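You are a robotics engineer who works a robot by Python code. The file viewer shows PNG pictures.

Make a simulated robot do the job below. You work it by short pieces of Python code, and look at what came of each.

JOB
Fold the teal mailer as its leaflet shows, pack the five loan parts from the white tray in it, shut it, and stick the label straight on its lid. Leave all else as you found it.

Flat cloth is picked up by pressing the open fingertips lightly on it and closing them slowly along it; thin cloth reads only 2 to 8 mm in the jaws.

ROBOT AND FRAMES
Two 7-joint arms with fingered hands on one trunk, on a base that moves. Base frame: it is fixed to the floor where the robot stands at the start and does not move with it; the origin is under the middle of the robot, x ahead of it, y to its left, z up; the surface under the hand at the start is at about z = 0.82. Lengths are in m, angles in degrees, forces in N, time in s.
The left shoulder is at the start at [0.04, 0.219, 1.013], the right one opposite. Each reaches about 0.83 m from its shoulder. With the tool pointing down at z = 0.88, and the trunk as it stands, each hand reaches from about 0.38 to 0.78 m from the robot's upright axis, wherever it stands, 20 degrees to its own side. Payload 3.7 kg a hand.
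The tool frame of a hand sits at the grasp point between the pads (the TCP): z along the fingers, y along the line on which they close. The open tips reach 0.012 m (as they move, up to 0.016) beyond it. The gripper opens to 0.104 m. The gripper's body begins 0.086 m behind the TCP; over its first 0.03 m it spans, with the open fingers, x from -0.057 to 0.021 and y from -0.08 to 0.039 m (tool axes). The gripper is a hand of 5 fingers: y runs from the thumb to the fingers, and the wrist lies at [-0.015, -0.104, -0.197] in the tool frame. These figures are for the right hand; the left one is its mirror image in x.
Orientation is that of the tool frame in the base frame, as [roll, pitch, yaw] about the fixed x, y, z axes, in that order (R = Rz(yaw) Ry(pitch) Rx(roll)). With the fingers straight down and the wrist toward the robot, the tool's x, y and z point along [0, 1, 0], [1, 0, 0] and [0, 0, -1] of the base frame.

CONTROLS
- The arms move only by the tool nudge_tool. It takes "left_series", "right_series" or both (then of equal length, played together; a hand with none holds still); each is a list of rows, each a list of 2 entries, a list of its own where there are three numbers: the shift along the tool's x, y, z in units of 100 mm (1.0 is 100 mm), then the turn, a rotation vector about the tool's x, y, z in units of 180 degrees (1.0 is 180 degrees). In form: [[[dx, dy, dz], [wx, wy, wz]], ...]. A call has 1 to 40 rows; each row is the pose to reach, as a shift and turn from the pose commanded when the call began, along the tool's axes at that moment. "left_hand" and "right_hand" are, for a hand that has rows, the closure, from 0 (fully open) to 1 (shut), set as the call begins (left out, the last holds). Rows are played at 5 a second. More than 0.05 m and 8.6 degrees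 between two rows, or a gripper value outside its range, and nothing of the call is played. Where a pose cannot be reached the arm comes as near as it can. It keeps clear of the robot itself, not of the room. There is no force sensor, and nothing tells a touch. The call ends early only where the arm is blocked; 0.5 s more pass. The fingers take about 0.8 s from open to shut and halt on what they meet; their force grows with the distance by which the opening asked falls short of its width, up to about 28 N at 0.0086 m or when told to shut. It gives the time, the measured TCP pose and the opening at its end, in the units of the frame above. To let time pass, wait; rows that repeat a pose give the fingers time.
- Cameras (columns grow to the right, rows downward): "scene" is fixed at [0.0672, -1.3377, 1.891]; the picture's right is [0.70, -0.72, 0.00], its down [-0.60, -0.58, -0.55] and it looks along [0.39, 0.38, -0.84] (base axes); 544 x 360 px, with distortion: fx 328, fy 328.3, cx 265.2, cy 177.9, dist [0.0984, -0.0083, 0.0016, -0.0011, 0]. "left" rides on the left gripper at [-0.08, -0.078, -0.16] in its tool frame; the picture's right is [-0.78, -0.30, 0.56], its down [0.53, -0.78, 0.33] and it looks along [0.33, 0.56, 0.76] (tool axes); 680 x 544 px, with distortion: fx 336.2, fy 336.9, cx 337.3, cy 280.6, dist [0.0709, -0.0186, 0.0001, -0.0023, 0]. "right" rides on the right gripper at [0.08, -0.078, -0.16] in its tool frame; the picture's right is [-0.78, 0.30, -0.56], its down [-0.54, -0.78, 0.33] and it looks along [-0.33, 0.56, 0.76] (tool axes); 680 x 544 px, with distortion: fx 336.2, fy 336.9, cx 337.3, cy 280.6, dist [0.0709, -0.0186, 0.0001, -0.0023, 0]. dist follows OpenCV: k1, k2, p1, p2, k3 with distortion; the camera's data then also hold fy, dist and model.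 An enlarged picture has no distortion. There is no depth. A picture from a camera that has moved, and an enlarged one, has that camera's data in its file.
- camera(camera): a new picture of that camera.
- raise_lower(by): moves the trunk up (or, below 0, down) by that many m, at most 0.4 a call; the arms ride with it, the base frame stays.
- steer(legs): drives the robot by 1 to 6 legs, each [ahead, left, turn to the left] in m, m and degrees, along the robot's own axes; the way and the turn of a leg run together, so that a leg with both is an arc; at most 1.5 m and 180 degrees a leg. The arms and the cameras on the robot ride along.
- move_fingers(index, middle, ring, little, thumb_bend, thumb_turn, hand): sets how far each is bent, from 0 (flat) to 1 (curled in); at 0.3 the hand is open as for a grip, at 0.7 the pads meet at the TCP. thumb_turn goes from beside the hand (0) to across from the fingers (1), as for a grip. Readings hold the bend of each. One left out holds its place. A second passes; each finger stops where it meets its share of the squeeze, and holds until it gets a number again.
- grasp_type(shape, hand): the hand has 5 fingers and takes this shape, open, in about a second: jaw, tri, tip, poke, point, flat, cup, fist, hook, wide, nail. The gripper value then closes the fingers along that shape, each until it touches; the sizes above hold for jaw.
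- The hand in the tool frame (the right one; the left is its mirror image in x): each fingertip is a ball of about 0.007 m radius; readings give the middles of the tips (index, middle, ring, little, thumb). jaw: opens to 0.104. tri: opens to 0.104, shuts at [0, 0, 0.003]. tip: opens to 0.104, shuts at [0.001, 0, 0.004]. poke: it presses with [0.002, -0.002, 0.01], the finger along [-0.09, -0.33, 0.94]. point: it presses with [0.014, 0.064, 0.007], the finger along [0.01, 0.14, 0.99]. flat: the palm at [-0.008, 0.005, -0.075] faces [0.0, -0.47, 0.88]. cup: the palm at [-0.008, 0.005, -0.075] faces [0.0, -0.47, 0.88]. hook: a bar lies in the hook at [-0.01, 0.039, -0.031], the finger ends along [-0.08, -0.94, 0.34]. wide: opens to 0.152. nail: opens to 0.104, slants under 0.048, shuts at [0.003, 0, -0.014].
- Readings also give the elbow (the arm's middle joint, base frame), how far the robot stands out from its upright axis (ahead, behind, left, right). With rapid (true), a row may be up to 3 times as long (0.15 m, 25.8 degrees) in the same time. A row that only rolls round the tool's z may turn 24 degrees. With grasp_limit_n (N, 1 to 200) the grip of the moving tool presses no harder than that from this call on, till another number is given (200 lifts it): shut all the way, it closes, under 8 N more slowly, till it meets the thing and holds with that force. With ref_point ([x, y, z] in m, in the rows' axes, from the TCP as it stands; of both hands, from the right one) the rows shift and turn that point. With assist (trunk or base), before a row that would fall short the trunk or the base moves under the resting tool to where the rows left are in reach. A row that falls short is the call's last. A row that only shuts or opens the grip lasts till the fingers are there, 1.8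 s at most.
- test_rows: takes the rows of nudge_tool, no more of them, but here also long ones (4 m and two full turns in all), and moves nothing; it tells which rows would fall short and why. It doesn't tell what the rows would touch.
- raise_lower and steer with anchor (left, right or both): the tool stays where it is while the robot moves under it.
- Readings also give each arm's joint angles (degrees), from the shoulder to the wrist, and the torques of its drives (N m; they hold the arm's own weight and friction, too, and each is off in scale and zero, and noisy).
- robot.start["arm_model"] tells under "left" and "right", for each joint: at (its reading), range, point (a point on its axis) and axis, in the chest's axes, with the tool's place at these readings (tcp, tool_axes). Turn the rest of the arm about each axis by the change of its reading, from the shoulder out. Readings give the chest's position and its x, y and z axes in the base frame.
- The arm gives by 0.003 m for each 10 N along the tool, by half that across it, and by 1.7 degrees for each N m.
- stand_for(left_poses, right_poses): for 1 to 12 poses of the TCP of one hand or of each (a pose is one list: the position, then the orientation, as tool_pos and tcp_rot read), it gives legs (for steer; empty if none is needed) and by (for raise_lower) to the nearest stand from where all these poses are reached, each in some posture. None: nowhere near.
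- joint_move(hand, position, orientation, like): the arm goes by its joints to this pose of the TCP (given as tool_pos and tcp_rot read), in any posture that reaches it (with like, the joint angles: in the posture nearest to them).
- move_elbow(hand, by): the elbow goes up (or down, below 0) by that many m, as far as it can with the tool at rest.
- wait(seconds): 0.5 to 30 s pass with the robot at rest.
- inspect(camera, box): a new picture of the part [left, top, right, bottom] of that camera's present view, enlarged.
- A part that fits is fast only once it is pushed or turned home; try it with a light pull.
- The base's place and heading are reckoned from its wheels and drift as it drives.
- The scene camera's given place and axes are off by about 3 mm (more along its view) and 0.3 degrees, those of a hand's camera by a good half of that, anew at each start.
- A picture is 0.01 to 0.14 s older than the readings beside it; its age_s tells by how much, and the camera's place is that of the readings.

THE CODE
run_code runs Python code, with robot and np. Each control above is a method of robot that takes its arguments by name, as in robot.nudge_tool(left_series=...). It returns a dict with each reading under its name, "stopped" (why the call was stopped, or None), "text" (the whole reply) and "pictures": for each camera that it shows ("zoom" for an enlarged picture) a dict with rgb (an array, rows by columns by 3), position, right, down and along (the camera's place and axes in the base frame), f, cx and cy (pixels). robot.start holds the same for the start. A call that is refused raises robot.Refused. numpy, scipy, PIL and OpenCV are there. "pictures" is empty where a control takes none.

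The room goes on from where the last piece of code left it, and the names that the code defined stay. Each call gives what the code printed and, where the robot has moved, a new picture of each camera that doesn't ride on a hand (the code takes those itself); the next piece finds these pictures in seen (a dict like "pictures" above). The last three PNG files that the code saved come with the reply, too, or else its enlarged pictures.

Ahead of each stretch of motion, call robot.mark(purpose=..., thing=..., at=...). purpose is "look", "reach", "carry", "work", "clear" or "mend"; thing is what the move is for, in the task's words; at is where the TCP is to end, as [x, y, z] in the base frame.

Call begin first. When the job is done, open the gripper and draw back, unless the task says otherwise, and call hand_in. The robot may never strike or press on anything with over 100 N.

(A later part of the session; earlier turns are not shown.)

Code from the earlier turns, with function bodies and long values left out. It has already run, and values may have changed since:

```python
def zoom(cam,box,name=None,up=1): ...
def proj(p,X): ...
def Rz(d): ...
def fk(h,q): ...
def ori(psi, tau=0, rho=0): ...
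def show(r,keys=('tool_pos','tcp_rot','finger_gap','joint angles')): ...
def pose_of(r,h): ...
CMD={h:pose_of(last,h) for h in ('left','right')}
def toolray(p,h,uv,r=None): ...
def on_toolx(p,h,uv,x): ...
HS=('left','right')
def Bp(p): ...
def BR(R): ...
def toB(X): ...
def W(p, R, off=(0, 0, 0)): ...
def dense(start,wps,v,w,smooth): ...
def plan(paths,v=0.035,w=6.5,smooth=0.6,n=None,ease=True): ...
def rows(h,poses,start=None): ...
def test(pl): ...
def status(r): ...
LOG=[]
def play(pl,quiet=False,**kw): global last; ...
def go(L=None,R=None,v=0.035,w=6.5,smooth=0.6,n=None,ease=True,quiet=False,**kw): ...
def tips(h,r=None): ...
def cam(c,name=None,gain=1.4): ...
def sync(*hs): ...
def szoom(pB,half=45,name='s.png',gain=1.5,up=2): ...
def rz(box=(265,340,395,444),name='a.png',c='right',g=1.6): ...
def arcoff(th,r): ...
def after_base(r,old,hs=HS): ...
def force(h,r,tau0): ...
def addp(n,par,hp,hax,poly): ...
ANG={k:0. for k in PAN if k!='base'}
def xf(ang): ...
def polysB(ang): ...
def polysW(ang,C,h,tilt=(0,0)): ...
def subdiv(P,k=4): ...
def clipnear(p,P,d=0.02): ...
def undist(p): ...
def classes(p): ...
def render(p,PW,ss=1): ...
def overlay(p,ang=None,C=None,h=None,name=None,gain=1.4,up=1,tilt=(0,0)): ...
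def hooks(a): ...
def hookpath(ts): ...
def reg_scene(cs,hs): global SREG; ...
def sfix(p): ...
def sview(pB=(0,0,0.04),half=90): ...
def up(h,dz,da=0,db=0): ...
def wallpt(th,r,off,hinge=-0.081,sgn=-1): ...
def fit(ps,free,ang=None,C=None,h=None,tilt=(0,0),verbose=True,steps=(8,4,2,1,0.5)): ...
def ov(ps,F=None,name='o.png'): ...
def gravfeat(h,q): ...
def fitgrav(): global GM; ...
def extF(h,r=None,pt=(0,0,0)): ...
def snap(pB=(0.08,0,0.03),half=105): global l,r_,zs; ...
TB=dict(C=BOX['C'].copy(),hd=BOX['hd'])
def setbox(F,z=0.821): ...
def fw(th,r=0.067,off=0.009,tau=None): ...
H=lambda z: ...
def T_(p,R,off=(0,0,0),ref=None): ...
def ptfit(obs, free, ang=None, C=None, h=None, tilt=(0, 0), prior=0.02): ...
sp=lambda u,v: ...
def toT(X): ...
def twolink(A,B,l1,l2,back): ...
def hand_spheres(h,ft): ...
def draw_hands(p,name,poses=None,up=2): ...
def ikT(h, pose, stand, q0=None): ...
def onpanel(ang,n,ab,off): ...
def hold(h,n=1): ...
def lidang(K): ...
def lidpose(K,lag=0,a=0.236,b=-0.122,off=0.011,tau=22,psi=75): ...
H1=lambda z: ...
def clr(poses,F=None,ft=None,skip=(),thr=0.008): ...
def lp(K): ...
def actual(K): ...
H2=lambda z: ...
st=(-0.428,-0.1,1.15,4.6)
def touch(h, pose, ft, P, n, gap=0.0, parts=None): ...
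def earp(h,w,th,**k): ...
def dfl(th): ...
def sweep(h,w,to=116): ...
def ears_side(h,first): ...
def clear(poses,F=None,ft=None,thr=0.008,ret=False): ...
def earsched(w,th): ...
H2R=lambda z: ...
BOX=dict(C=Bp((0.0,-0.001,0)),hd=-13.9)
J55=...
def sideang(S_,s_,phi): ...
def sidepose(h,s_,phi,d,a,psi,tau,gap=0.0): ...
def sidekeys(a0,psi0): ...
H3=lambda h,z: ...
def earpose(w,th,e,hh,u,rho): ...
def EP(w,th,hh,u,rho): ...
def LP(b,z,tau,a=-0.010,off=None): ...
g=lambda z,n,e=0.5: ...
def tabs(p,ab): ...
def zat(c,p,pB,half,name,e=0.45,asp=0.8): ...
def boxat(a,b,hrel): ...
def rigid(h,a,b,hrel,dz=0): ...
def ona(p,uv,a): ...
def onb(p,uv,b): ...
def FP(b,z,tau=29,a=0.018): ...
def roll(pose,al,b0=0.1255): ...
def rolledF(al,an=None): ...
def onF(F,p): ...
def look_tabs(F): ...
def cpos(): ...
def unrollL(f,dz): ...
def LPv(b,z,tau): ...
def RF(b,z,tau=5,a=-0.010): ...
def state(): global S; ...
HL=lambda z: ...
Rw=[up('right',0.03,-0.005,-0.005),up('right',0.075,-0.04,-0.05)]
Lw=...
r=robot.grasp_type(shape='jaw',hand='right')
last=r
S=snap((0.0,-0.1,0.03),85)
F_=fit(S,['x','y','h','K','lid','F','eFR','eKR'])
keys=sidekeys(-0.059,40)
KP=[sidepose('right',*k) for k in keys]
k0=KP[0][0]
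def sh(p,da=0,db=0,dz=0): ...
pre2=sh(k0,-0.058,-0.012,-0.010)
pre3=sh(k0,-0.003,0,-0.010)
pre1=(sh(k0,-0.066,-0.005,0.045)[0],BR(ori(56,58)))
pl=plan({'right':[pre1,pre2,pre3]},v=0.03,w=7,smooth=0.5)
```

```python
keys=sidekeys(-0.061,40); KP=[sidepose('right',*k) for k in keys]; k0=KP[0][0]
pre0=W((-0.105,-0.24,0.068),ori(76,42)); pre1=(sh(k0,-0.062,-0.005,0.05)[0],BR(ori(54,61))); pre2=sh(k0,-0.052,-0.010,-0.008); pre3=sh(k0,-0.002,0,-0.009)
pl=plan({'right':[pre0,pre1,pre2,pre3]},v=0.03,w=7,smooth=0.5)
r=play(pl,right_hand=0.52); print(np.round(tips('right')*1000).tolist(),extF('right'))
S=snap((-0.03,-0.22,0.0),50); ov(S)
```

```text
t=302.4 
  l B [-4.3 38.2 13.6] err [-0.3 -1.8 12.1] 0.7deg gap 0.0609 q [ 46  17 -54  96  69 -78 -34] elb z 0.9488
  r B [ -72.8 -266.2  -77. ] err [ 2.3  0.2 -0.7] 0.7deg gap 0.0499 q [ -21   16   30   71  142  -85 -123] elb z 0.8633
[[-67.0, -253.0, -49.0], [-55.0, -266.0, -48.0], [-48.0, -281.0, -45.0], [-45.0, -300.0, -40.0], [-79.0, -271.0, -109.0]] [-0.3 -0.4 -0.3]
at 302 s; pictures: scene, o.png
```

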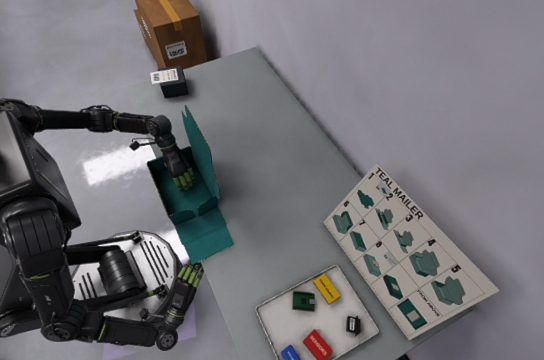

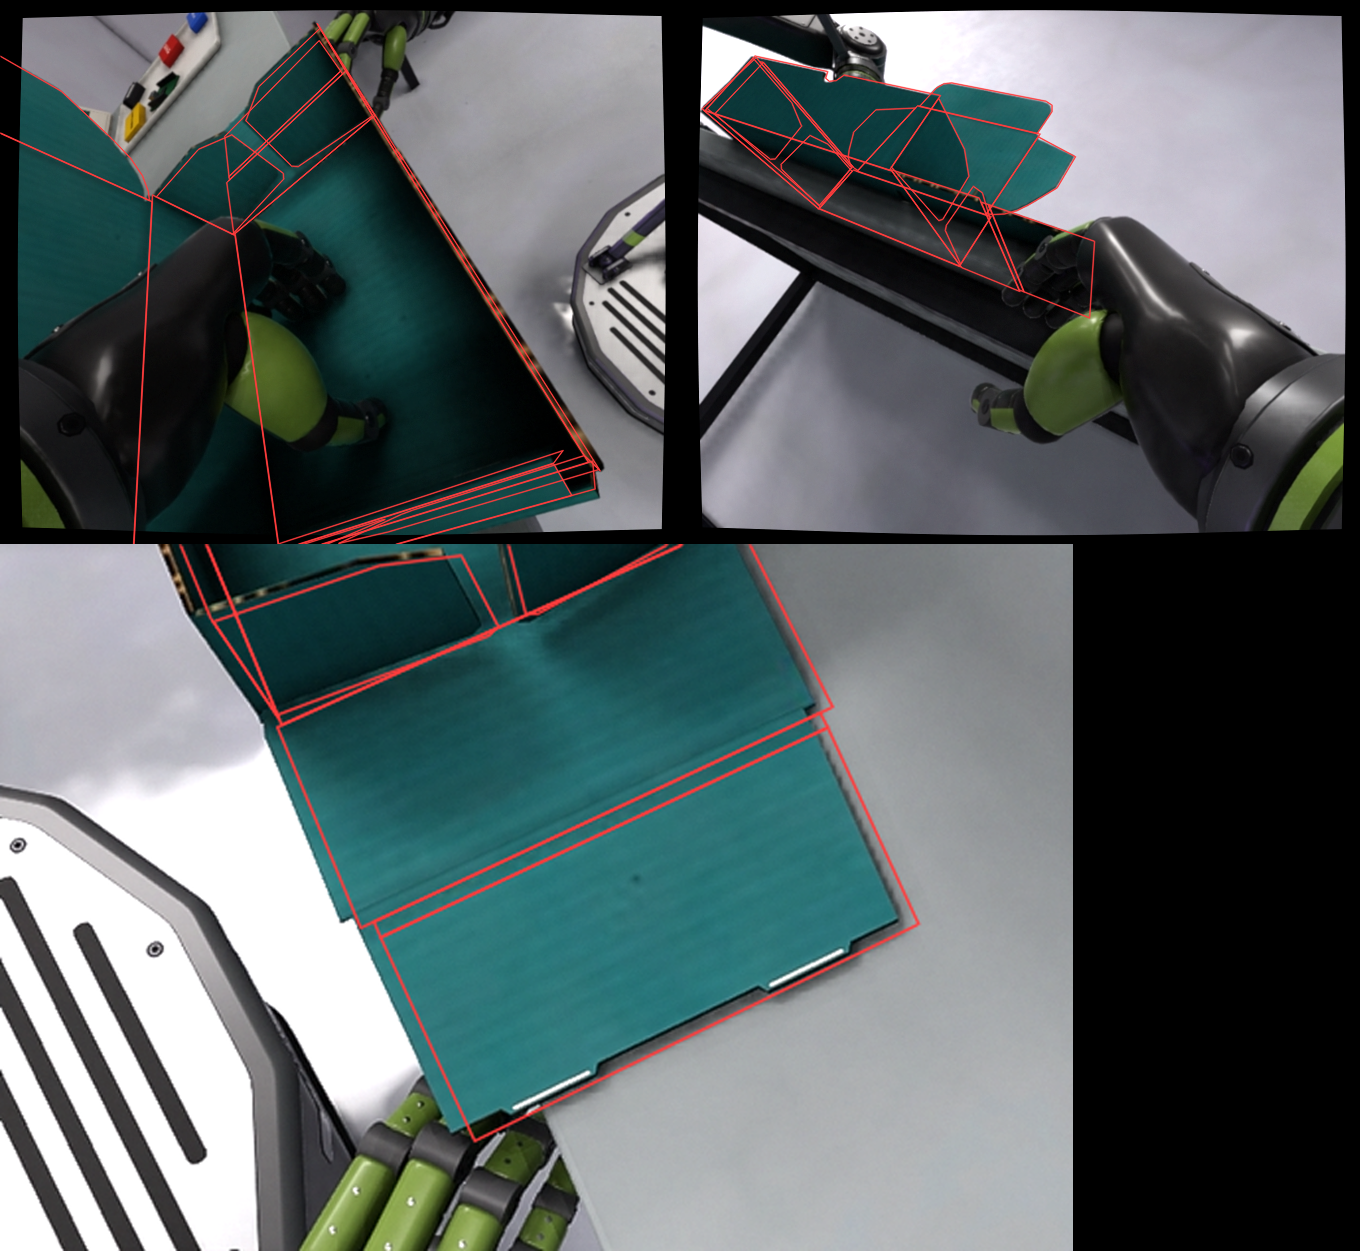

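```python
a0,ps=-0.061,40
keys=[(0,0,0.05,a0,ps,72),(10,10,0.05,a0+0.002,ps+3,72),(22,21,0.049,a0+0.007,ps+9,72),(36,25,0.046,a0+0.014,ps+19,69),(52,25,0.041,a0+0.023,ps+29,63),(68,24,0.036,-0.02,ps+40,54),(82,24,0.032,-0.012,87,45),(90,28,0.03,-0.01,90,37),(90,45,0.03,-0.01,90,29),
(90,62,0.031,-0.01,90,23),(90,78,0.033,-0.01,90,20),(90,92,0.036,-0.01,90,18),(90,105,0.040,-0.01,90,14),(90,120,0.046,-0.01,90,9)]
KP=[sidepose('right',*k) for k in keys]
SK=('l.index/base','l.middle/base','l.ring/base','l.thumb/base','l.index/table','l.middle/table','l.ring/table','l.thumb/table')
for (p,an),k in zip(KP,keys): print(k[:2],np.round(toB(p[0])*1000),clr({'right':p,'left':pose_of(last,'left')},F=(an,BOX['C'],BOX['hd'],(0,0)),ft={'right':J55['right']},thr=0.007,skip=SK))
pl=plan({'right':[p for p,an in KP[:9]]},v=0.024,w=6,smooth=0.3); print(len(pl['right']),test(pl)[:60])
```

```text
(0, 0) [ -73. -266.  -67.] r.middle/iR:0 r.ring/table:5 r.little/table:5
(10, 10) [ -71. -270.  -18.] r.index/iR:1 r.middle/iR:0
(22, 21) [ -65. -258.   26.] r.index/iR:0 r.middle/iR:7
(36, 25) [ -57. -237.   57.] r.index/iR:0
(52, 25) [ -47. -212.   79.] r.index/iR:0 r.middle/iR:6
(68, 24) [ -26. -185.   92.] r.index/iR:0 r.middle/iR:3
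(82, 24) [ -16. -160.   98.] r.index/iR:0 r.middle/iR:1 r.ring/iR:5
(90, 28) [ -13. -145.   99.] r.index/iR:0 r.middle/iR:1 r.ring/iR:3
(90, 45) [ -13. -137.  100.] r.index/iR:0 r.middle/iR:1 r.ring/iR:3
(90, 62) [ -13. -128.   97.] r.index/iR:0 r.middle/iR:1 r.ring/iR:3
(90, 78) [ -13. -121.   90.] r.index/iR:0 r.middle/iR:1 r.ring/iR:3
(90, 92) [ -13. -115.   82.] r.index/iR:0 r.middle/iR:1 r.ring/iR:3
(90, 105) [ -13. -110.   73.] r.index/iR:0 r.middle/iR:1 r.ring/iR:3
(90, 120) [ -13. -108.   63.] r.thumb/sR:5 r.index/iR:0 r.middle/iR:1 r.ring/iR:3
17 every row is in reach
right fingertips at the last pose, as
at 302 s; pictures: scene
```

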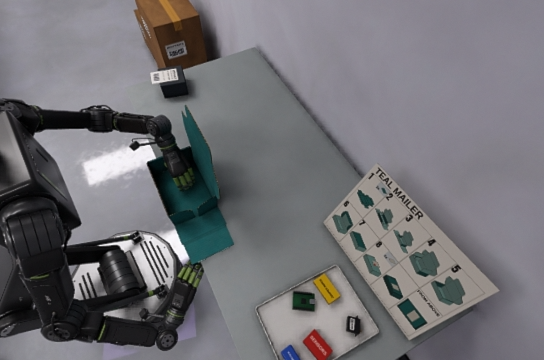

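```python
robot.mark(purpose='work',thing='right side wall of the teal mailer',at=list(map(float,KP[8][0][0])))
r=play(pl); print(np.round(tips('right')*1000).tolist(),extF('right'),extF('left'))
S=snap((0.0,-0.06,0.06),65); an=KP[8][1]; F_=fit(S,['x','y','h','F','K','sR','rR','iR'],ang=an); ov(S,F_)
z=sview((0.06,-0.12,0.075),9); g(z,'z2.png',0.5); z=zat('left',S[0],(-0.07,-0.12,0.085),30,'z1.png',0.5) if proj(S[0],Bp((-0.07,-0.12,0.085)))[0][1]>25 else g(zoom('left',[270,0,360,72]),'z1.png',0.5)
```

```text
clock: 303.6
left_tool_pos: [0.3316, -0.6267, 0.8341]
left_tcp_rot: [179.7, -0.2, -16.8]
left_finger_gap: 0.0613
left_shape: jaw
left_bend: [0.45, 0.46, 0.46, 0.47, 0.48, 0.99]
left_fingertips: [[-0.0052, 0.0386, 0.0047], [0.0109, 0.0376, 0.0041], [0.0279, 0.0382, 0.0013], [0.0432, 0.0411, -0.0133], [-0.0016, -0.0383, 0.0038]]
left_joint angles: [46.2, 16.7, -53.8, 96.5, 69.3, -78.9, -34.2]
left_joint torques: [19.81, -2.03, 6.42, 2.42, 0.05, 0.85, 0.1]
left_elbow: [0.2716, -0.2718, 0.9488]
right_tool_pos: [0.17, -0.8921, 0.7836]
right_tcp_rot: [109.4, -3.6, 115.0]
right_finger_gap: 0.0482
right_shape: jaw
right_bend: [0.51, 0.51, 0.41, 0.46, 0.52, 1.0]
right_fingertips: [[0.0059, 0.0308, 0.
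t=303.6 STOPPED stopped in row 5 (right hand): the arm was blocked; the commanded pose is now the measured one
  l B [-6.  38.3 13.1] err [-2.  -1.7 11.6] 0.4deg gap 0.0613 q [ 46  17 -54  96  69 -79 -34] elb z 0.9488
  r B [ -74.4 -264.8  -37.4] err [ -61.8 -128.1 -137.1] 62.6deg gap 0.0482 q [ -26   17   31   82  142  -79 -113] elb z 0.8744
[[-67.0, -252.0, -9.0], [-55.0, -264.0, -9.0], [-41.0, -277.0, 5.0], [-44.0, -297.0, 4.0], [-81.0, -269.0, -69.0]] [ 2.4  0.2 -9.6] [ 2.5 -0.4 -3.5]
fit loss 22519/171508 C in B [-2.2  3.7  0. ] hd -19.53 tilt [0 0] {'F': 90.3, 'K': 87.2, 'sR': 92.8, 'rR': 39.0, 'iR': 23.7}
at 304 s; pictures: scene, o.png, z2.png, z1.png
```

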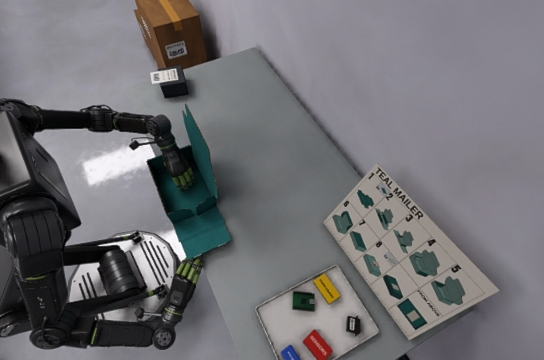

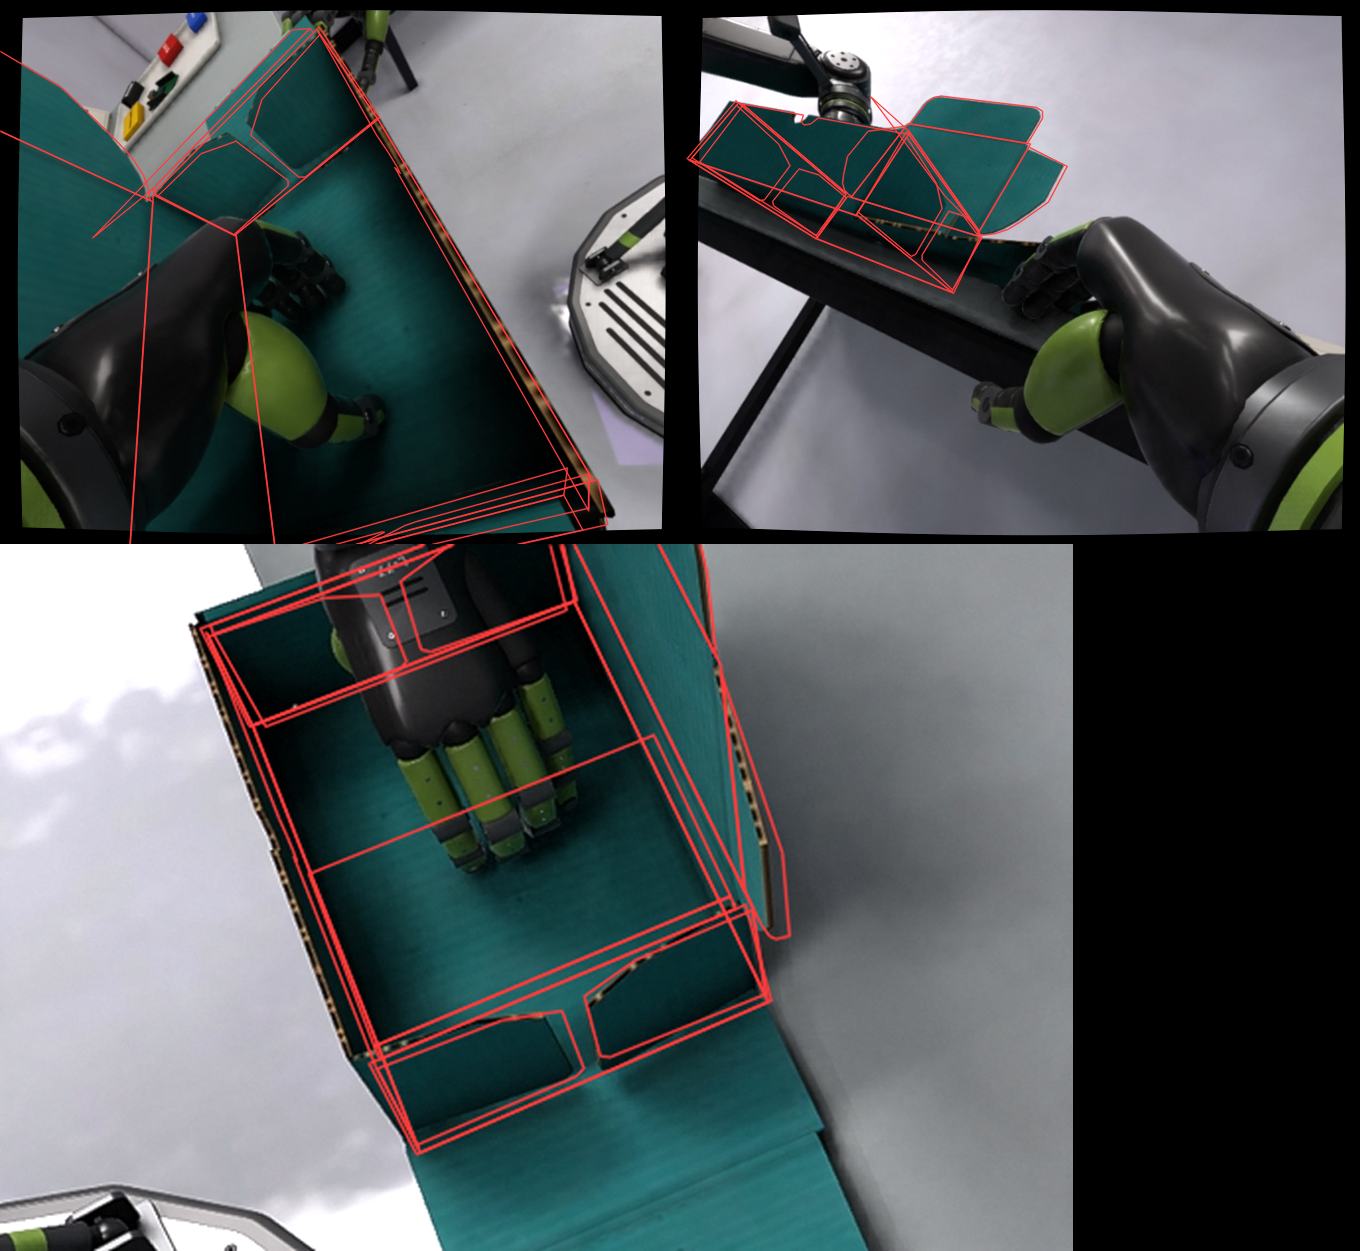

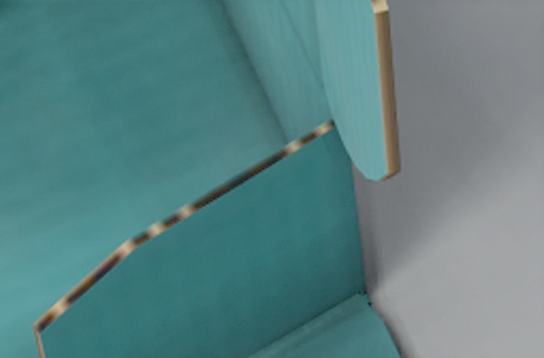

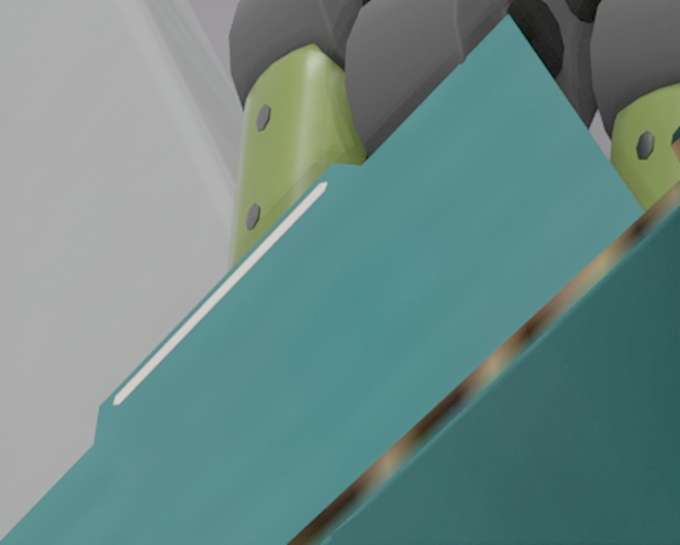

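```python
print(r['text'][600:3000])
for i,p in enumerate(pl['right'][:7]): print(i+1,np.round(toB(p[0])*1000),np.round(toB(p[0]+J55['right']@p[1].T)*1000).astype(int).tolist(),ikT('right',p,st))
g(S[1],'z1.png',0.55); z=sview((-0.07,-0.28,0.0),45); g(z,'z2.png',0.6); g(zoom('left',[230,0,420,152]),'z3.png',0.55)
```

```text
ht_shape: jaw
right_bend: [0.51, 0.51, 0.41, 0.46, 0.52, 1.0]
right_fingertips: [[0.0059, 0.0308, 0.0036], [-0.011, 0.032, 0.004], [-0.0291, 0.0466, -0.0003], [-0.0416, 0.0421, -0.0145], [-0.0004, -0.0323, 0.0035]]
right_joint angles: [-25.9, 16.8, 30.9, 81.9, 142.4, -79.3, -112.6]
right_joint torques: [-1.22, 6.34, 1.13, 2.14, -0.66, 0.78, -0.12]
right_elbow: [-0.1988, -0.7961, 0.8744]
right joints allow a turn about the tool's z of: [130.0, -90.0]
trunk travel left (down, up): [-0.386, 0.085]
robot x, y, heading: [-0.0568, -0.5001, -12.5]
stands out: [0.481, 0.354, 0.366, 0.542]
chest position: [-0.057, -0.4995, 1.149]
chest axes: [[0.9763, -0.2163, 0.0004], [0.2163, 0.9763, 0.0004], [-0.0005, -0.0003, 1.0]]
stopped in row 5 (right hand): the arm was blocked; the commanded pose is now the measured one
1 [ -73. -267.  -64.] [[-66, -253, -34], [-56, -266, -34], [-47, -280, -33], [-46, -300, -28], [-79, -271, -96]] err 0.000 mg  21 q [ -14    5   48   74  123  -94 -111] elbz 0.84 wrist [ 0.13 -0.47  0.72]
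2 [ -72. -268.  -42.] [[-65, -255, -12], [-55, -268, -11], [-46, -281, -11], [-44, -301, -5], [-78, -273, -73]] err 0.000 mg  22 q [ -15    5   49   79  124  -93 -107] elbz 0.84 wrist [ 0.14 -0.48  0.74]
3 [ -71. -269.  -19.] [[-64, -255, 11], [-53, -268, 11], [-44, -282, 12], [-42, -301, 17], [-76, -274, -51]] err 0.000 mg  23 q [ -16    5   49   84  125  -92 -102] elbz 0.84 wrist [ 0.14 -0.48  0.76]
4 [ -68. -265.    3.] [[-62, -250, 32], [-51, -263, 33], [-41, -276, 33], [-38, -295, 39], [-73, -269, -29]] err 0.000 mg  24 q [-16   6  48  88 125 -91 -98] elbz 0.85 wrist [ 0.15 -0.49  0.79]
5 [ -65. -258.   24.] [[-60, -244, 54], [-48, -255, 54], [-37, -267, 55], [-33, -286, 60], [-70, -263, -8]] err 0.000 mg  25 q [-16   8  47  91 126 -90 -94] elbz 0.85 wrist [ 0.17 -0.49  0.81]
6 [ -61. -247.   41.] [[-57, -232, 71], [-44, -242, 71], [-32, -254, 72], [-26, -272, 78], [-66, -254, 10]] err 0.000 mg  25 q [-15  11  44  94 126 -90 -90] elbz 0.85 wrist [ 0.18 -0.49  0.83]
7 [ -57. -236.   57.] [[-54, -219, 86], [-40, -228, 87], [-27, -239, 88], [-19, -256, 93], [-62, -244, 26]] err 0.000 mg  25 q [-14  14  41  96 126 -90 -86] elbz 0.85 wrist [ 0.21 -0.49  0.85]
at 304 s; pictures: z1.png, z2.png, z3.png
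```

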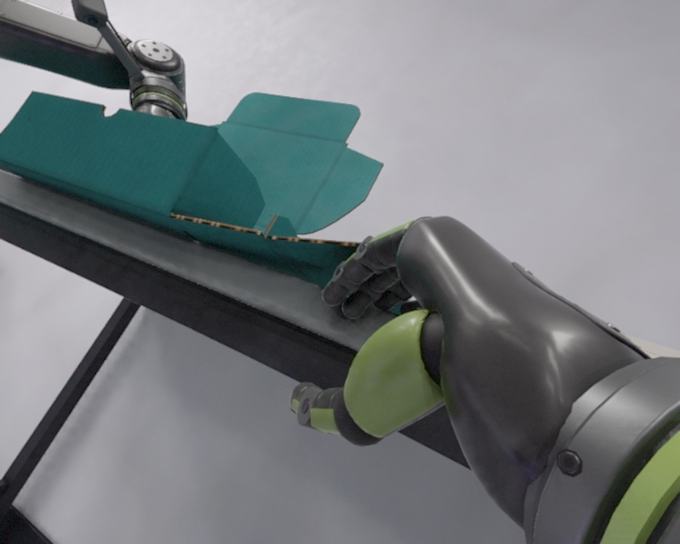

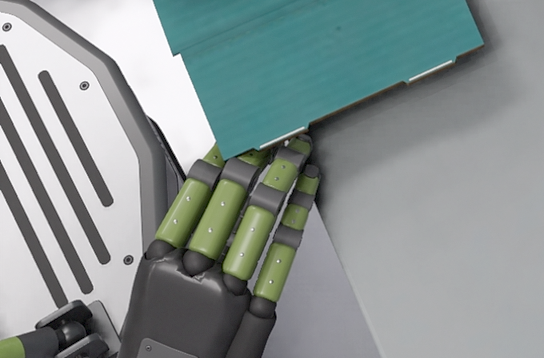

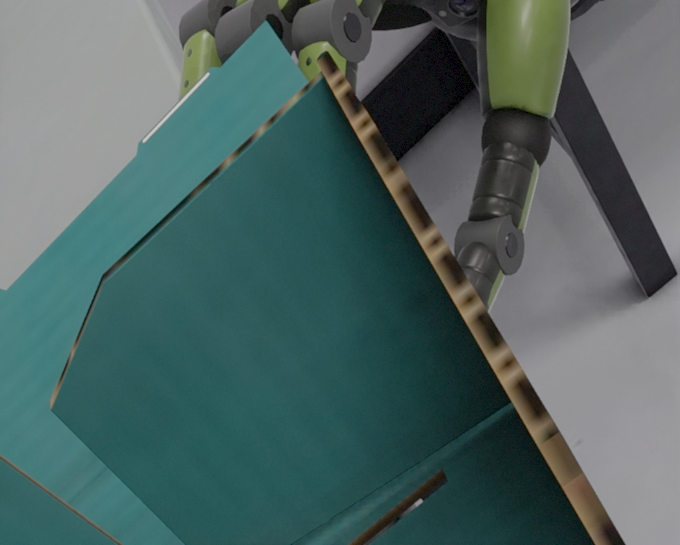

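```python
sync('left','right')
robot.mark(purpose='work',thing='right side wall of the teal mailer',at=list(map(float,KP[8][0][0])))
r=go(L=[HL(0.0015)],R=[sh(KP[1][0],-0.002)],n=3,ease=False); print(extF('left'),extF('right'),r['right_bend'])
S=snap((0.0,-0.14,0.03),75); an=KP[1][1]; F_=fit(S,['x','y','h','F','K','sR','rR+iR'],ang=an); ov(S,F_)
```

```text
Traceback (most recent call last):
  File "code155", line 3, in <module>
    r=go(L=[HL(0.0015)],R=[sh(KP[1][0],-0.002)],n=3,ease=False); print(extF('left'),extF('right'),r['right_bend'])
  File "code10", line 61, in go
    return play(plan(paths,v,w,smooth,n,ease),quiet,**kw)
  File "code10", line 51, in play
    r=robot.nudge_tool(**{h+'_series':rows(h,p[i:i+40]) for h,p in pl.items()},**kw); last=r; LOG.append(r)
Refused: row 1 steps farther than a row can; nothing moved
at 304 s; pictures: scene
```

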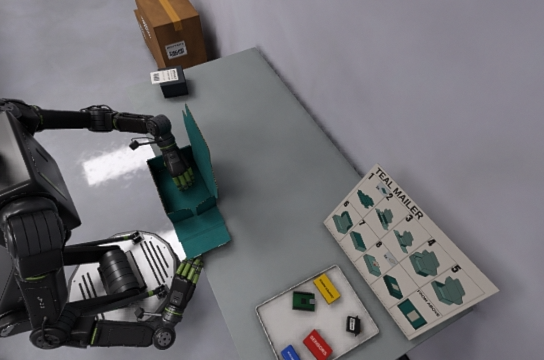

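```python
for h in HS: print(h,np.round(toB(CMD[h][0])*1000,1),np.round(toB(pose_of(last,h)[0])*1000,1))
```

```text
left [-6.  38.3 13.1] [-6.  38.3 13.1]
right [ -74.4 -264.8  -37.4] [ -74.4 -264.8  -37.4]
at 304 s; pictures: none, as the robot has not moved
```

```python
for h in HS: CMD[h]=pose_of(last,h)
r=go(L=[W((-0.005,0.039,0.002),ori(-88))],R=[sh(KP[1][0],-0.002)],n=3,ease=False); print(extF('left'),extF('right'),r['right_bend'])
S=snap((0.0,-0.14,0.03),75); an=KP[1][1]; F_=fit(S,['x','y','h','F','K','sR','rR+iR'],ang=an); ov(S,F_)
```

```text
t=304.7 
  l B [-3.1 38.  12.6] err [ 1.9 -1.  10.6] 0.7deg gap 0.0609 q [ 46  16 -54  96  69 -78 -35] elb z 0.9451
  r B [ -72.6 -270.4  -20. ] err [ 0.2 -0.2 -2.4] 0.9deg gap 0.0488 q [ -26   18   32   85  143  -79 -114] elb z 0.8745
[  1.4  -3.  -27. ] [-1.2 -1.  -1.8] [0.51, 0.51, 0.58, 0.52, 0.51, 1.0]
fit loss 2046/164856 C in B [-1.2  9.3  0. ] hd -20.51 tilt [0 0] {'F': 89.8, 'K': 86.6, 'sR': 11.0, 'rR+iR': 4.6}
at 305 s; pictures: scene, o.png
```

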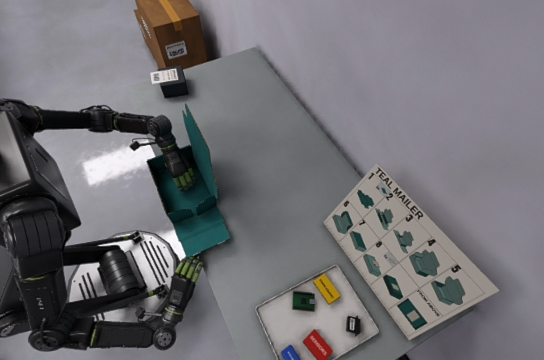

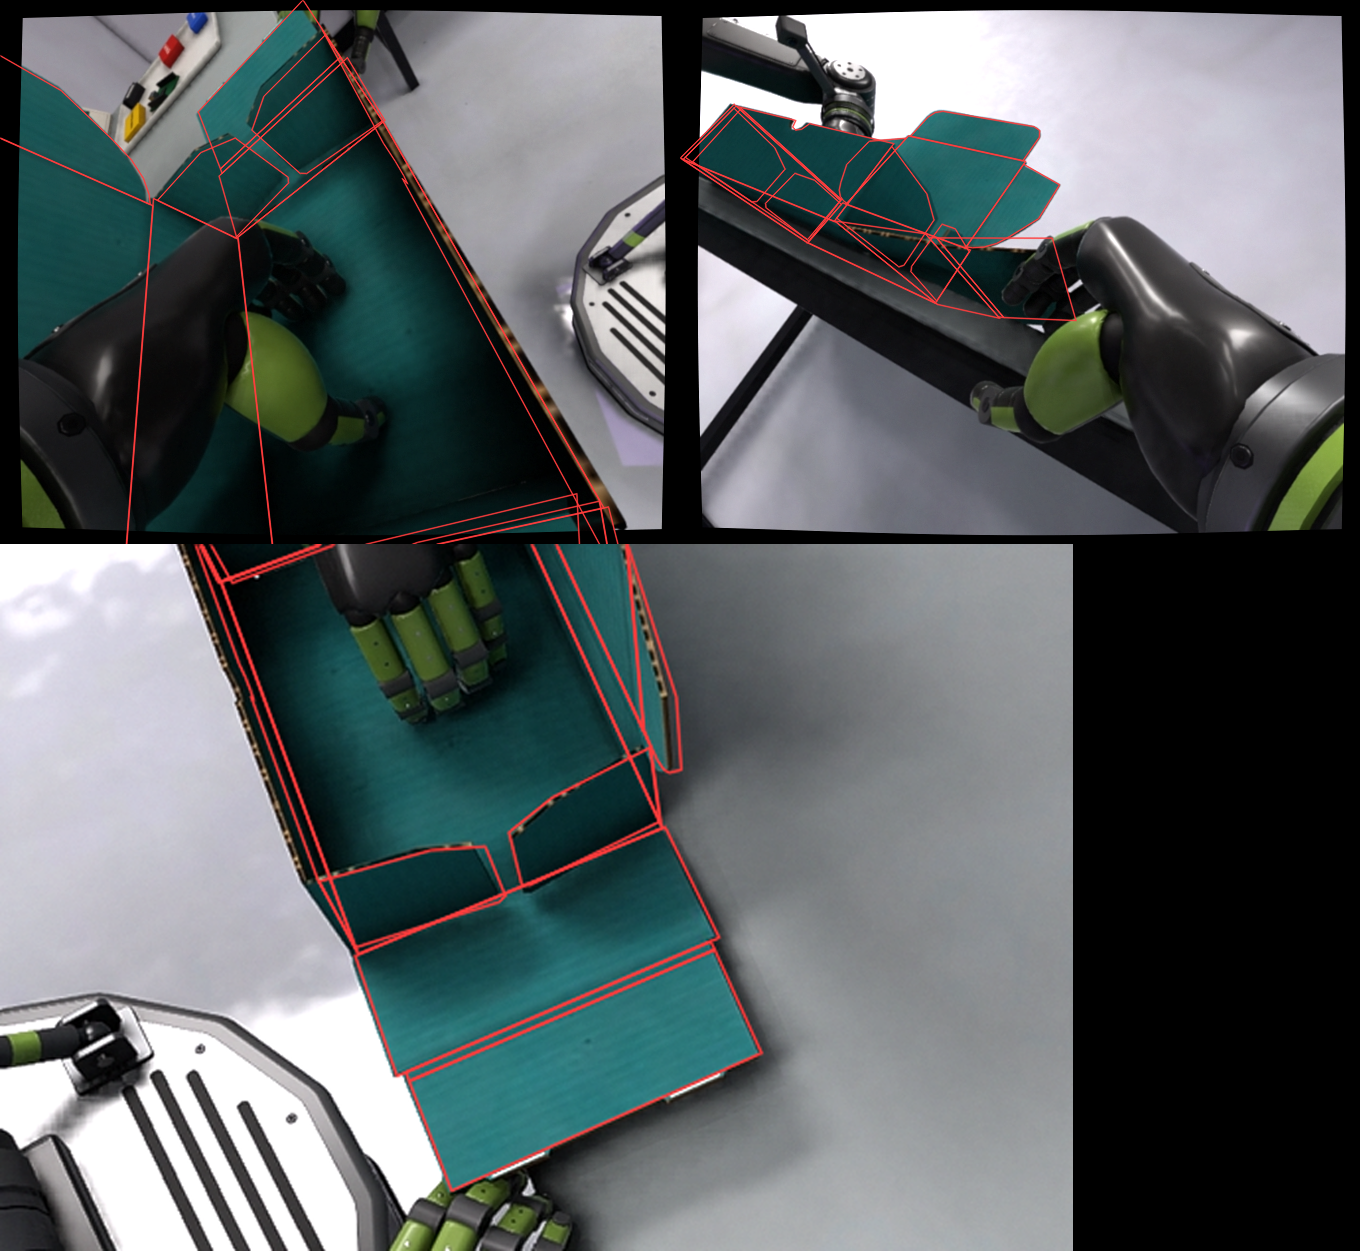

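```python
setbox((dict(F=87,K=87),F_[1],F_[2]))
a0=-0.055
keys[:5]=[(0,0,0.05,a0,ps,72),(10,10,0.05,a0+0.002,ps+3,72),(22,21,0.047,a0+0.005,ps+9,72),(36,25,0.045,a0+0.012,ps+19,69),(52,25,0.041,a0+0.02,ps+29,63)]
KP=[sidepose('right',*k) for k in keys]
pl=plan({'right':[p for p,an in KP[2:9]]},v=0.024,w=6,smooth=0.3); print(len(pl['right']),test(pl)[:60])
for p in pl['right'][:6]: print(np.round(toB(p[0])*1000),np.round(toT(p[0]+J55['right']@p[1].T)[:,[0,2]]*1000).astype(int).tolist())
print(np.round(tips('left')*1000).tolist())
```

```text
14 every row is in reach
right fingertips at the last pose, as 
[ -62. -275.   -7.] [[-87, 23], [-77, 24], [-67, 24], [-65, 30], [-99, -38]]
[ -61. -263.   14.] [[-86, 44], [-75, 44], [-66, 45], [-63, 50], [-98, -18]]
[ -59. -251.   33.] [[-84, 63], [-72, 63], [-61, 64], [-57, 69], [-94, 1]]
[ -54. -240.   51.] [[-80, 80], [-66, 81], [-55, 82], [-49, 87], [-89, 20]]
[ -50. -227.   64.] [[-75, 93], [-61, 93], [-48, 94], [-41, 101], [-84, 34]]
[ -45. -215.   75.] [[-71, 103], [-56, 103], [-42, 105], [-33, 111], [-79, 45]]
[[-5.0, -10.0, 8.0], [10.0, -7.0, 10.0], [28.0, -8.0, 12.0], [43.0, -10.0, 27.0], [-6.0, 68.0, 11.0]]
at 305 s; pictures: scene
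```

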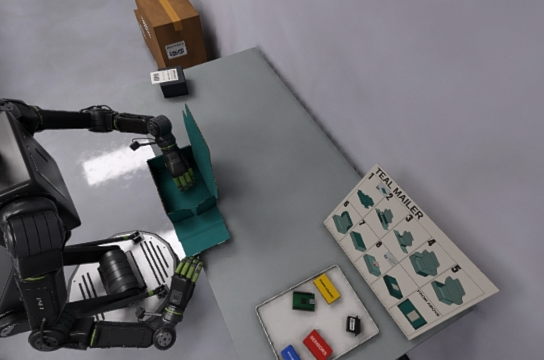

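```python
r=play(pl); print(np.round(tips('right')*1000).tolist(),extF('right'),extF('left'))
S=snap((0.0,-0.06,0.06),65); an=KP[8][1]; F_=fit(S,['x','y','h','F','K','sR','rR','iR'],ang=an); ov(S,F_)
z=sview((0.06,-0.12,0.075),9); g(z,'z2.png',0.5); g(zoom('left',[250,0,370,96]),'z1.png',0.5)
```

```text
t=308.0 
  l B [-2.9 26.4 13.2] err [ 1.8 -3.2 11.2] 0.6deg gap 0.0609 q [ 46  16 -54  96  69 -79 -35] elb z 0.9451
  r B [  -8.8 -137.2   95.1] err [ 3.8 -0.5 -4.6] 0.7deg gap 0.0486 q [ 13  56 -11 109 117 -70 -63] elb z 0.9794
[[-16.0, -109.0, 108.0], [2.0, -108.0, 106.0], [19.0, -109.0, 110.0], [34.0, -113.0, 121.0], [-8.0, -164.0, 77.0]] [ 0.2  4.5 -3.2] [  1.6  -3.8 -26.9]
fit loss 11309/146995 C in B [3.  0.5 0. ] hd -20.23 tilt [0 0] {'F': 85.7, 'K': 86.7, 'sR': 87.4, 'rR': 42.6, 'iR': 18.8}
at 308 s; pictures: scene, o.png, z2.png, z1.png
```

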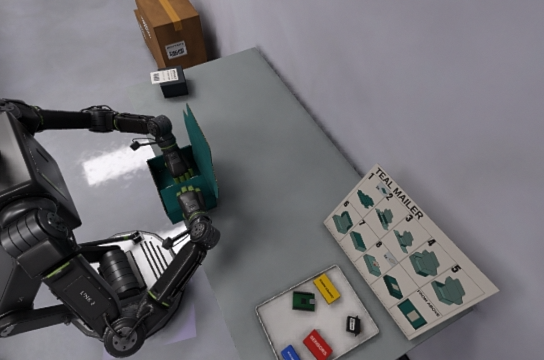

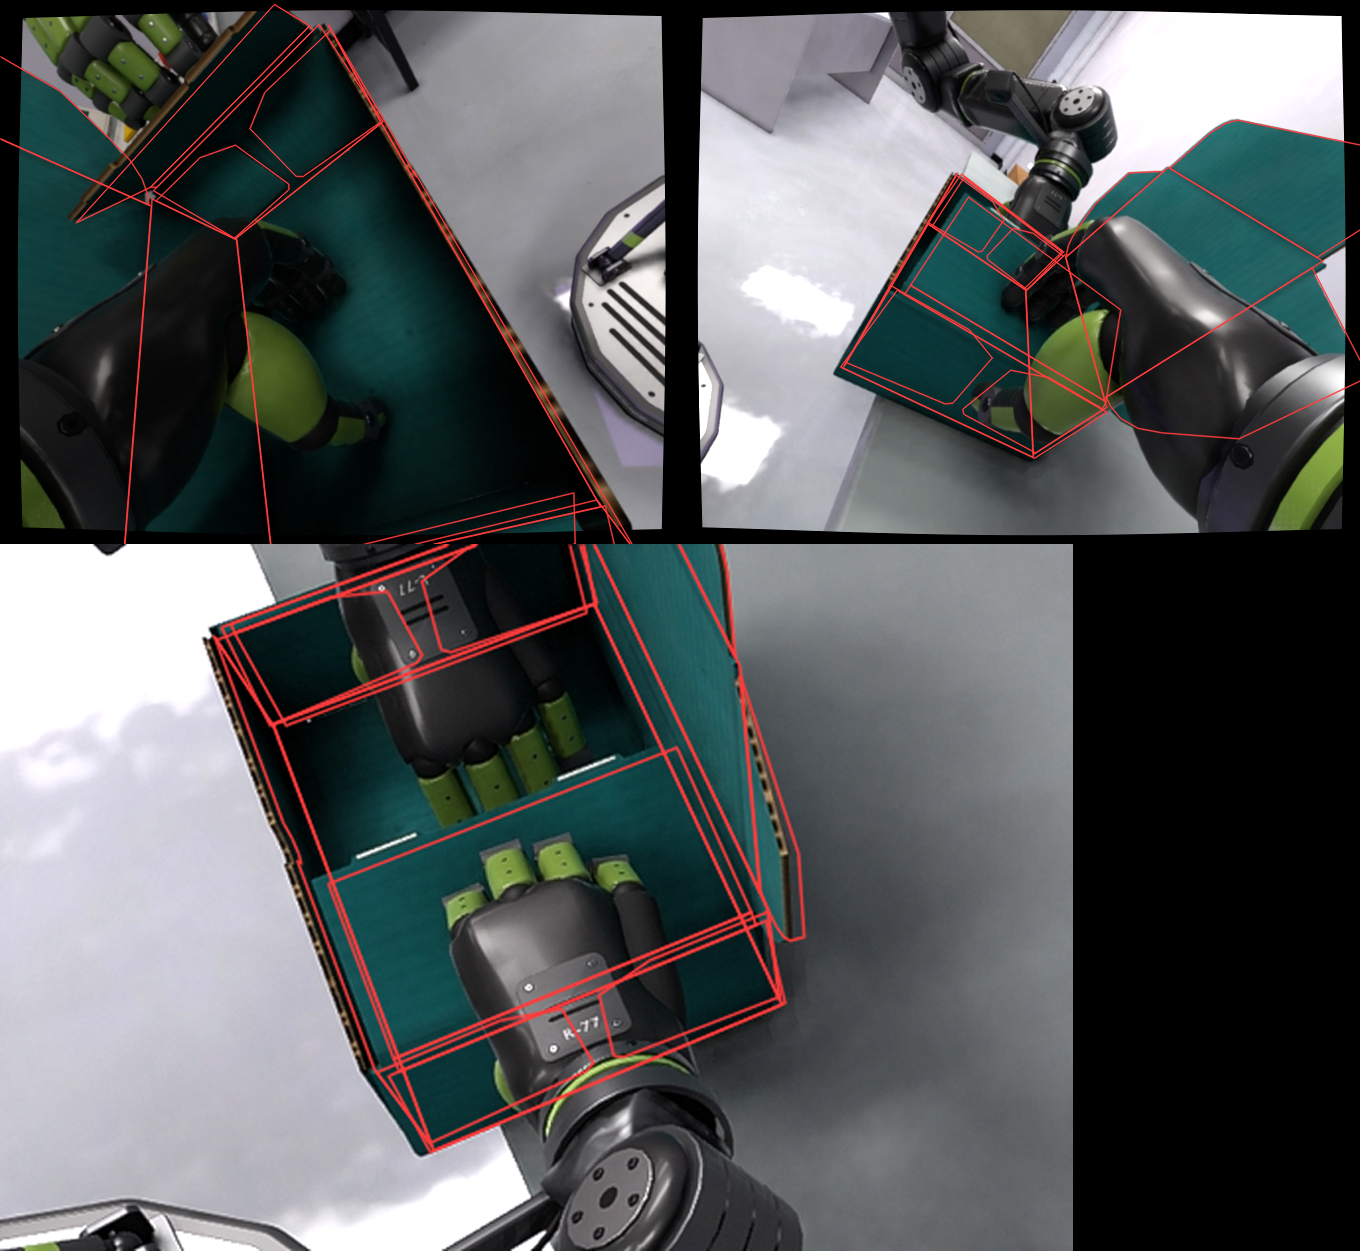

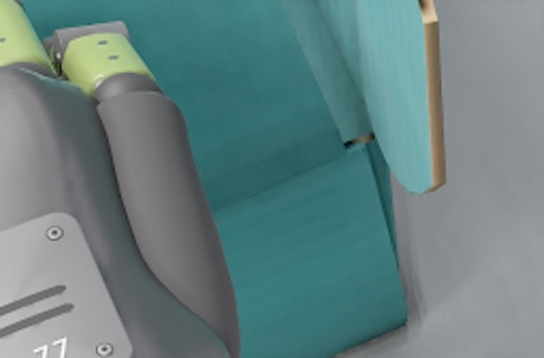

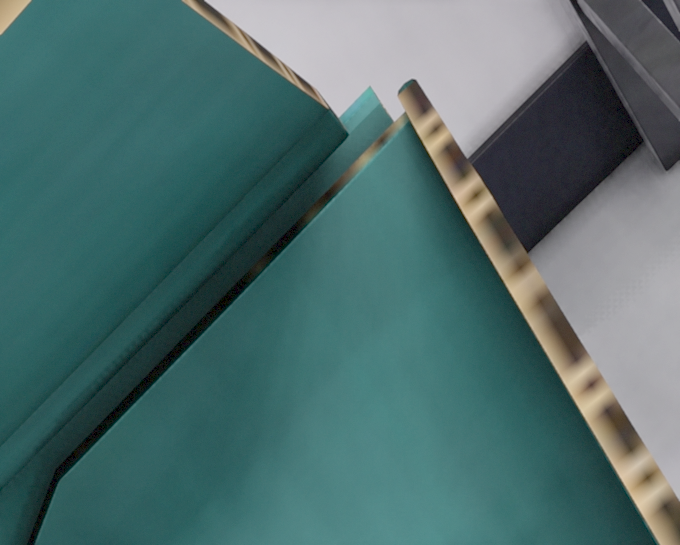

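```python
robot.mark(purpose='work',thing='right inner wall of the teal mailer',at=list(map(float,KP[13][0][0])))
pl=plan({'right':[p for p,an in KP[9:12]]},v=0.012,w=5,smooth=0.3); r=play(pl); print(np.round(tips('right')*1000).tolist(),extF('right'),extF('left'))
z=sview((0.06,-0.12,0.075),9); g(z,'z2.png',0.5); g(zoom('left',[270,0,360,72]),'z1.png',0.5); r_=cam('right'); z3=zat('right',r_,(-0.075,-0.12,0.08),30,'z3.png',0.5)
```

```text
t=309.3 
  l B [-2.9 26.6 13.1] err [ 1.8 -2.9 11.1] 0.6deg gap 0.0606 q [ 46  16 -54  96  69 -79 -35] elb z 0.9451
  r B [ -11.9 -114.    77.7] err [ 0.6  0.7 -4.1] 0.9deg gap 0.0486 q [ 22  55 -21 113 104 -71 -51] elb z 0.9842
[[-18.0, -82.0, 83.0], [-1.0, -82.0, 84.0], [16.0, -83.0, 87.0], [30.0, -85.0, 99.0], [-11.0, -144.0, 65.0]] [-0.1  1.1 -3.6] [  1.8  -3.5 -26.3]
at 309 s; pictures: scene, z2.png, z1.png, z3.png
```

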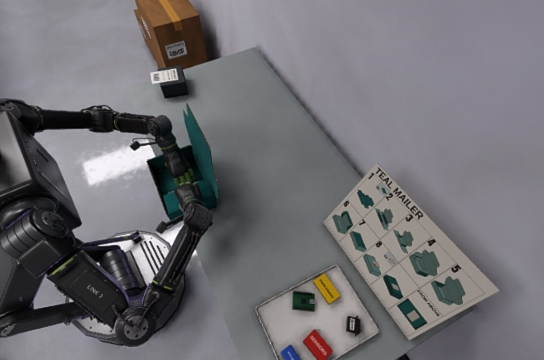

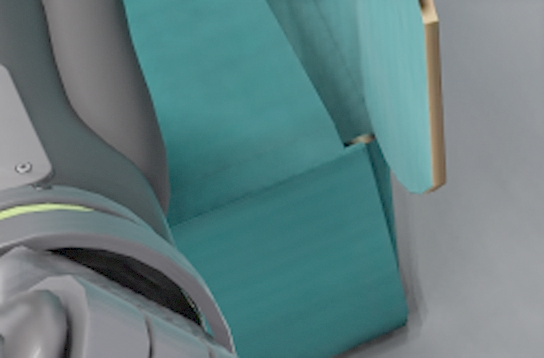

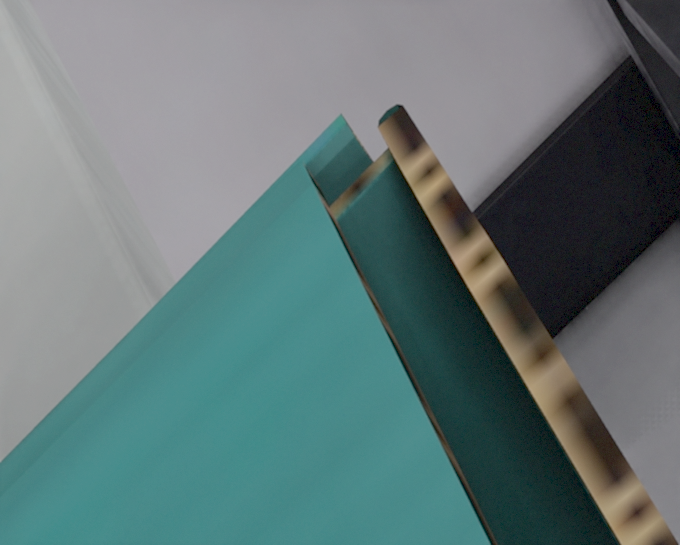

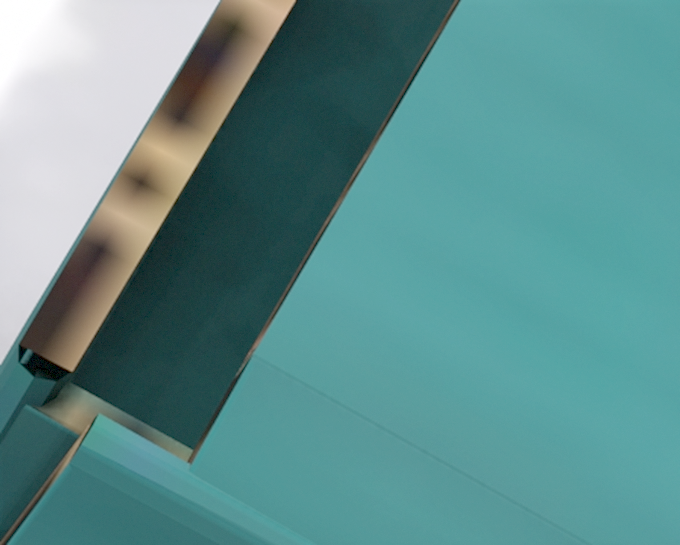

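```python
fmR=np.array(last['right_fingertips'])[:2].mean(0)
def RP(b,z,tau,a=-0.010): return W((a,b,z),ori(90,tau),fmR)
r=go(R=[RP(-0.076,0.072,13),RP(-0.072,0.056,9)],v=0.012); print(np.round(tips('right')*1000).tolist(),extF('right'),extF('left'))
z=sview((0.06,-0.12,0.075),9); g(z,'z2.png',0.5); g(zoom('left',[270,0,360,72]),'z1.png',0.5); r_=cam('right'); z3=zat('right',r_,(-0.075,-0.12,0.08),30,'z3.png',0.5); print(toB(r_['position']),toB(cam('left')['position']))
```

```text
t=310.6 
  l B [-2.8 26.5 13.1] err [ 1.9 -3.  11.1] 0.6deg gap 0.0606 q [ 46  16 -54  96  69 -79 -35] elb z 0.9451
  r B [ -11.  -104.6   51.2] err [ 1.5 -0.3 -3.6] 0.7deg gap 0.0506 q [ 27  53 -29 114  92 -73 -44] elb z 0.9807
[[-17.0, -73.0, 52.0], [0.0, -72.0, 53.0], [17.0, -75.0, 55.0], [31.0, -73.0, 68.0], [-11.0, -138.0, 43.0]] [ 0.7  2.3 -5.6] [  1.4  -3.4 -26.9]
[-0.0904 -0.2045  0.1978] [-0.0878  0.1019  0.172 ]
at 311 s; pictures: scene, z2.png, z1.png, z3.png
```

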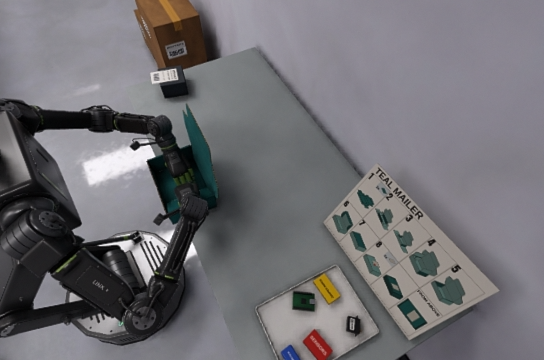

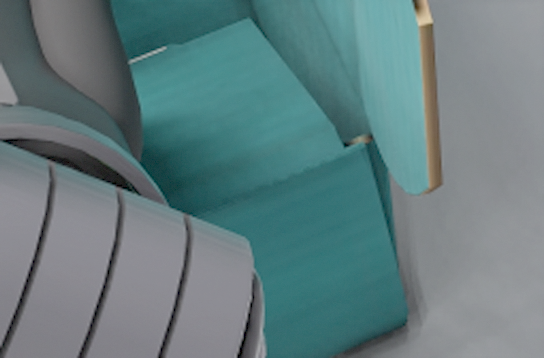

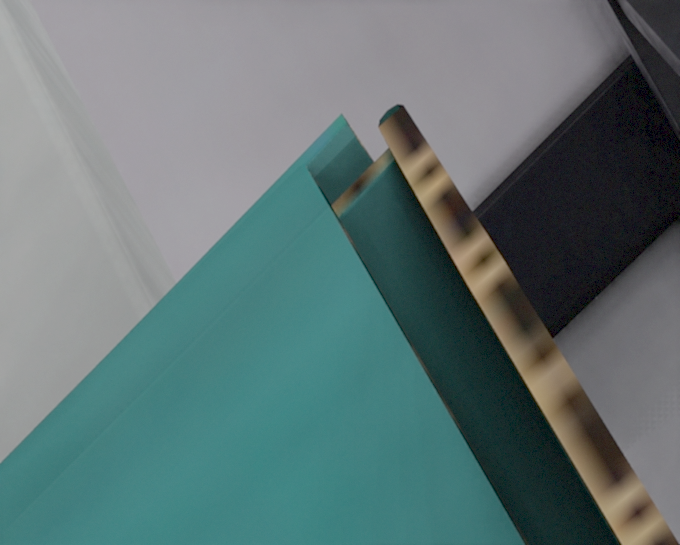

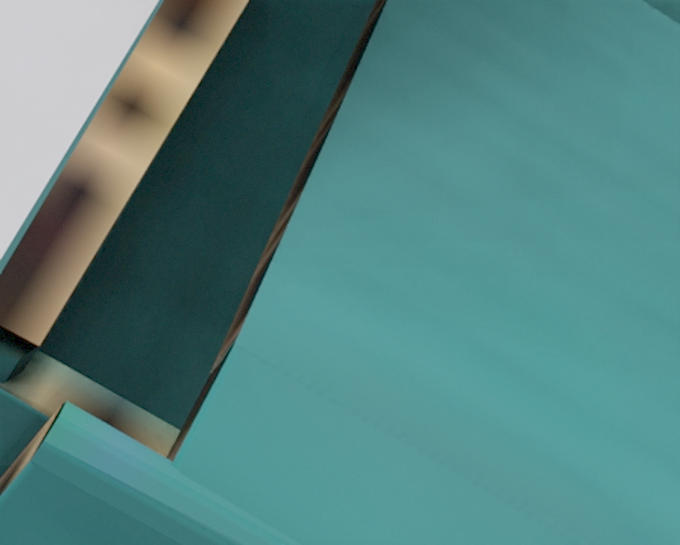

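```python
r=go(R=[W((-0.011,-0.1125,0.040),ori(90,6))],n=3,ease=False,right_hand=0.76); print(np.round(tips('right')*1000).tolist(),extF('right'),extF('left'))
g(zoom('left',[270,0,360,72]),'z1.png',0.5); g(zoom('left',[130,0,410,224]),'z2.png',0.45); r_=cam('right'); z3=zat('right',r_,(-0.075,-0.12,0.08),30,'z3.png',0.5); print(toB(r_['position']))
```

```text
t=311.7 
  l B [-2.8 26.4 13.2] err [ 1.9 -3.1 11.2] 0.6deg gap 0.0606 q [ 46  16 -54  96  69 -79 -35] elb z 0.9451
  r B [ -10.3 -113.5   36.6] err [ 0.7 -1.  -3.4] 1.1deg gap 0.0364 q [ 28  53 -30 113  90 -74 -44] elb z 0.9796
[[-17.0, -91.0, 35.0], [0.0, -91.0, 35.0], [17.0, -87.0, 39.0], [33.0, -91.0, 50.0], [-10.0, -137.0, 32.0]] [ 2.1  5.2 -5.6] [  0.5  -3.9 -26.7]
[-0.0887 -0.2071  0.1884]
at 313 s; pictures: scene, z1.png, z2.png, z3.png
```

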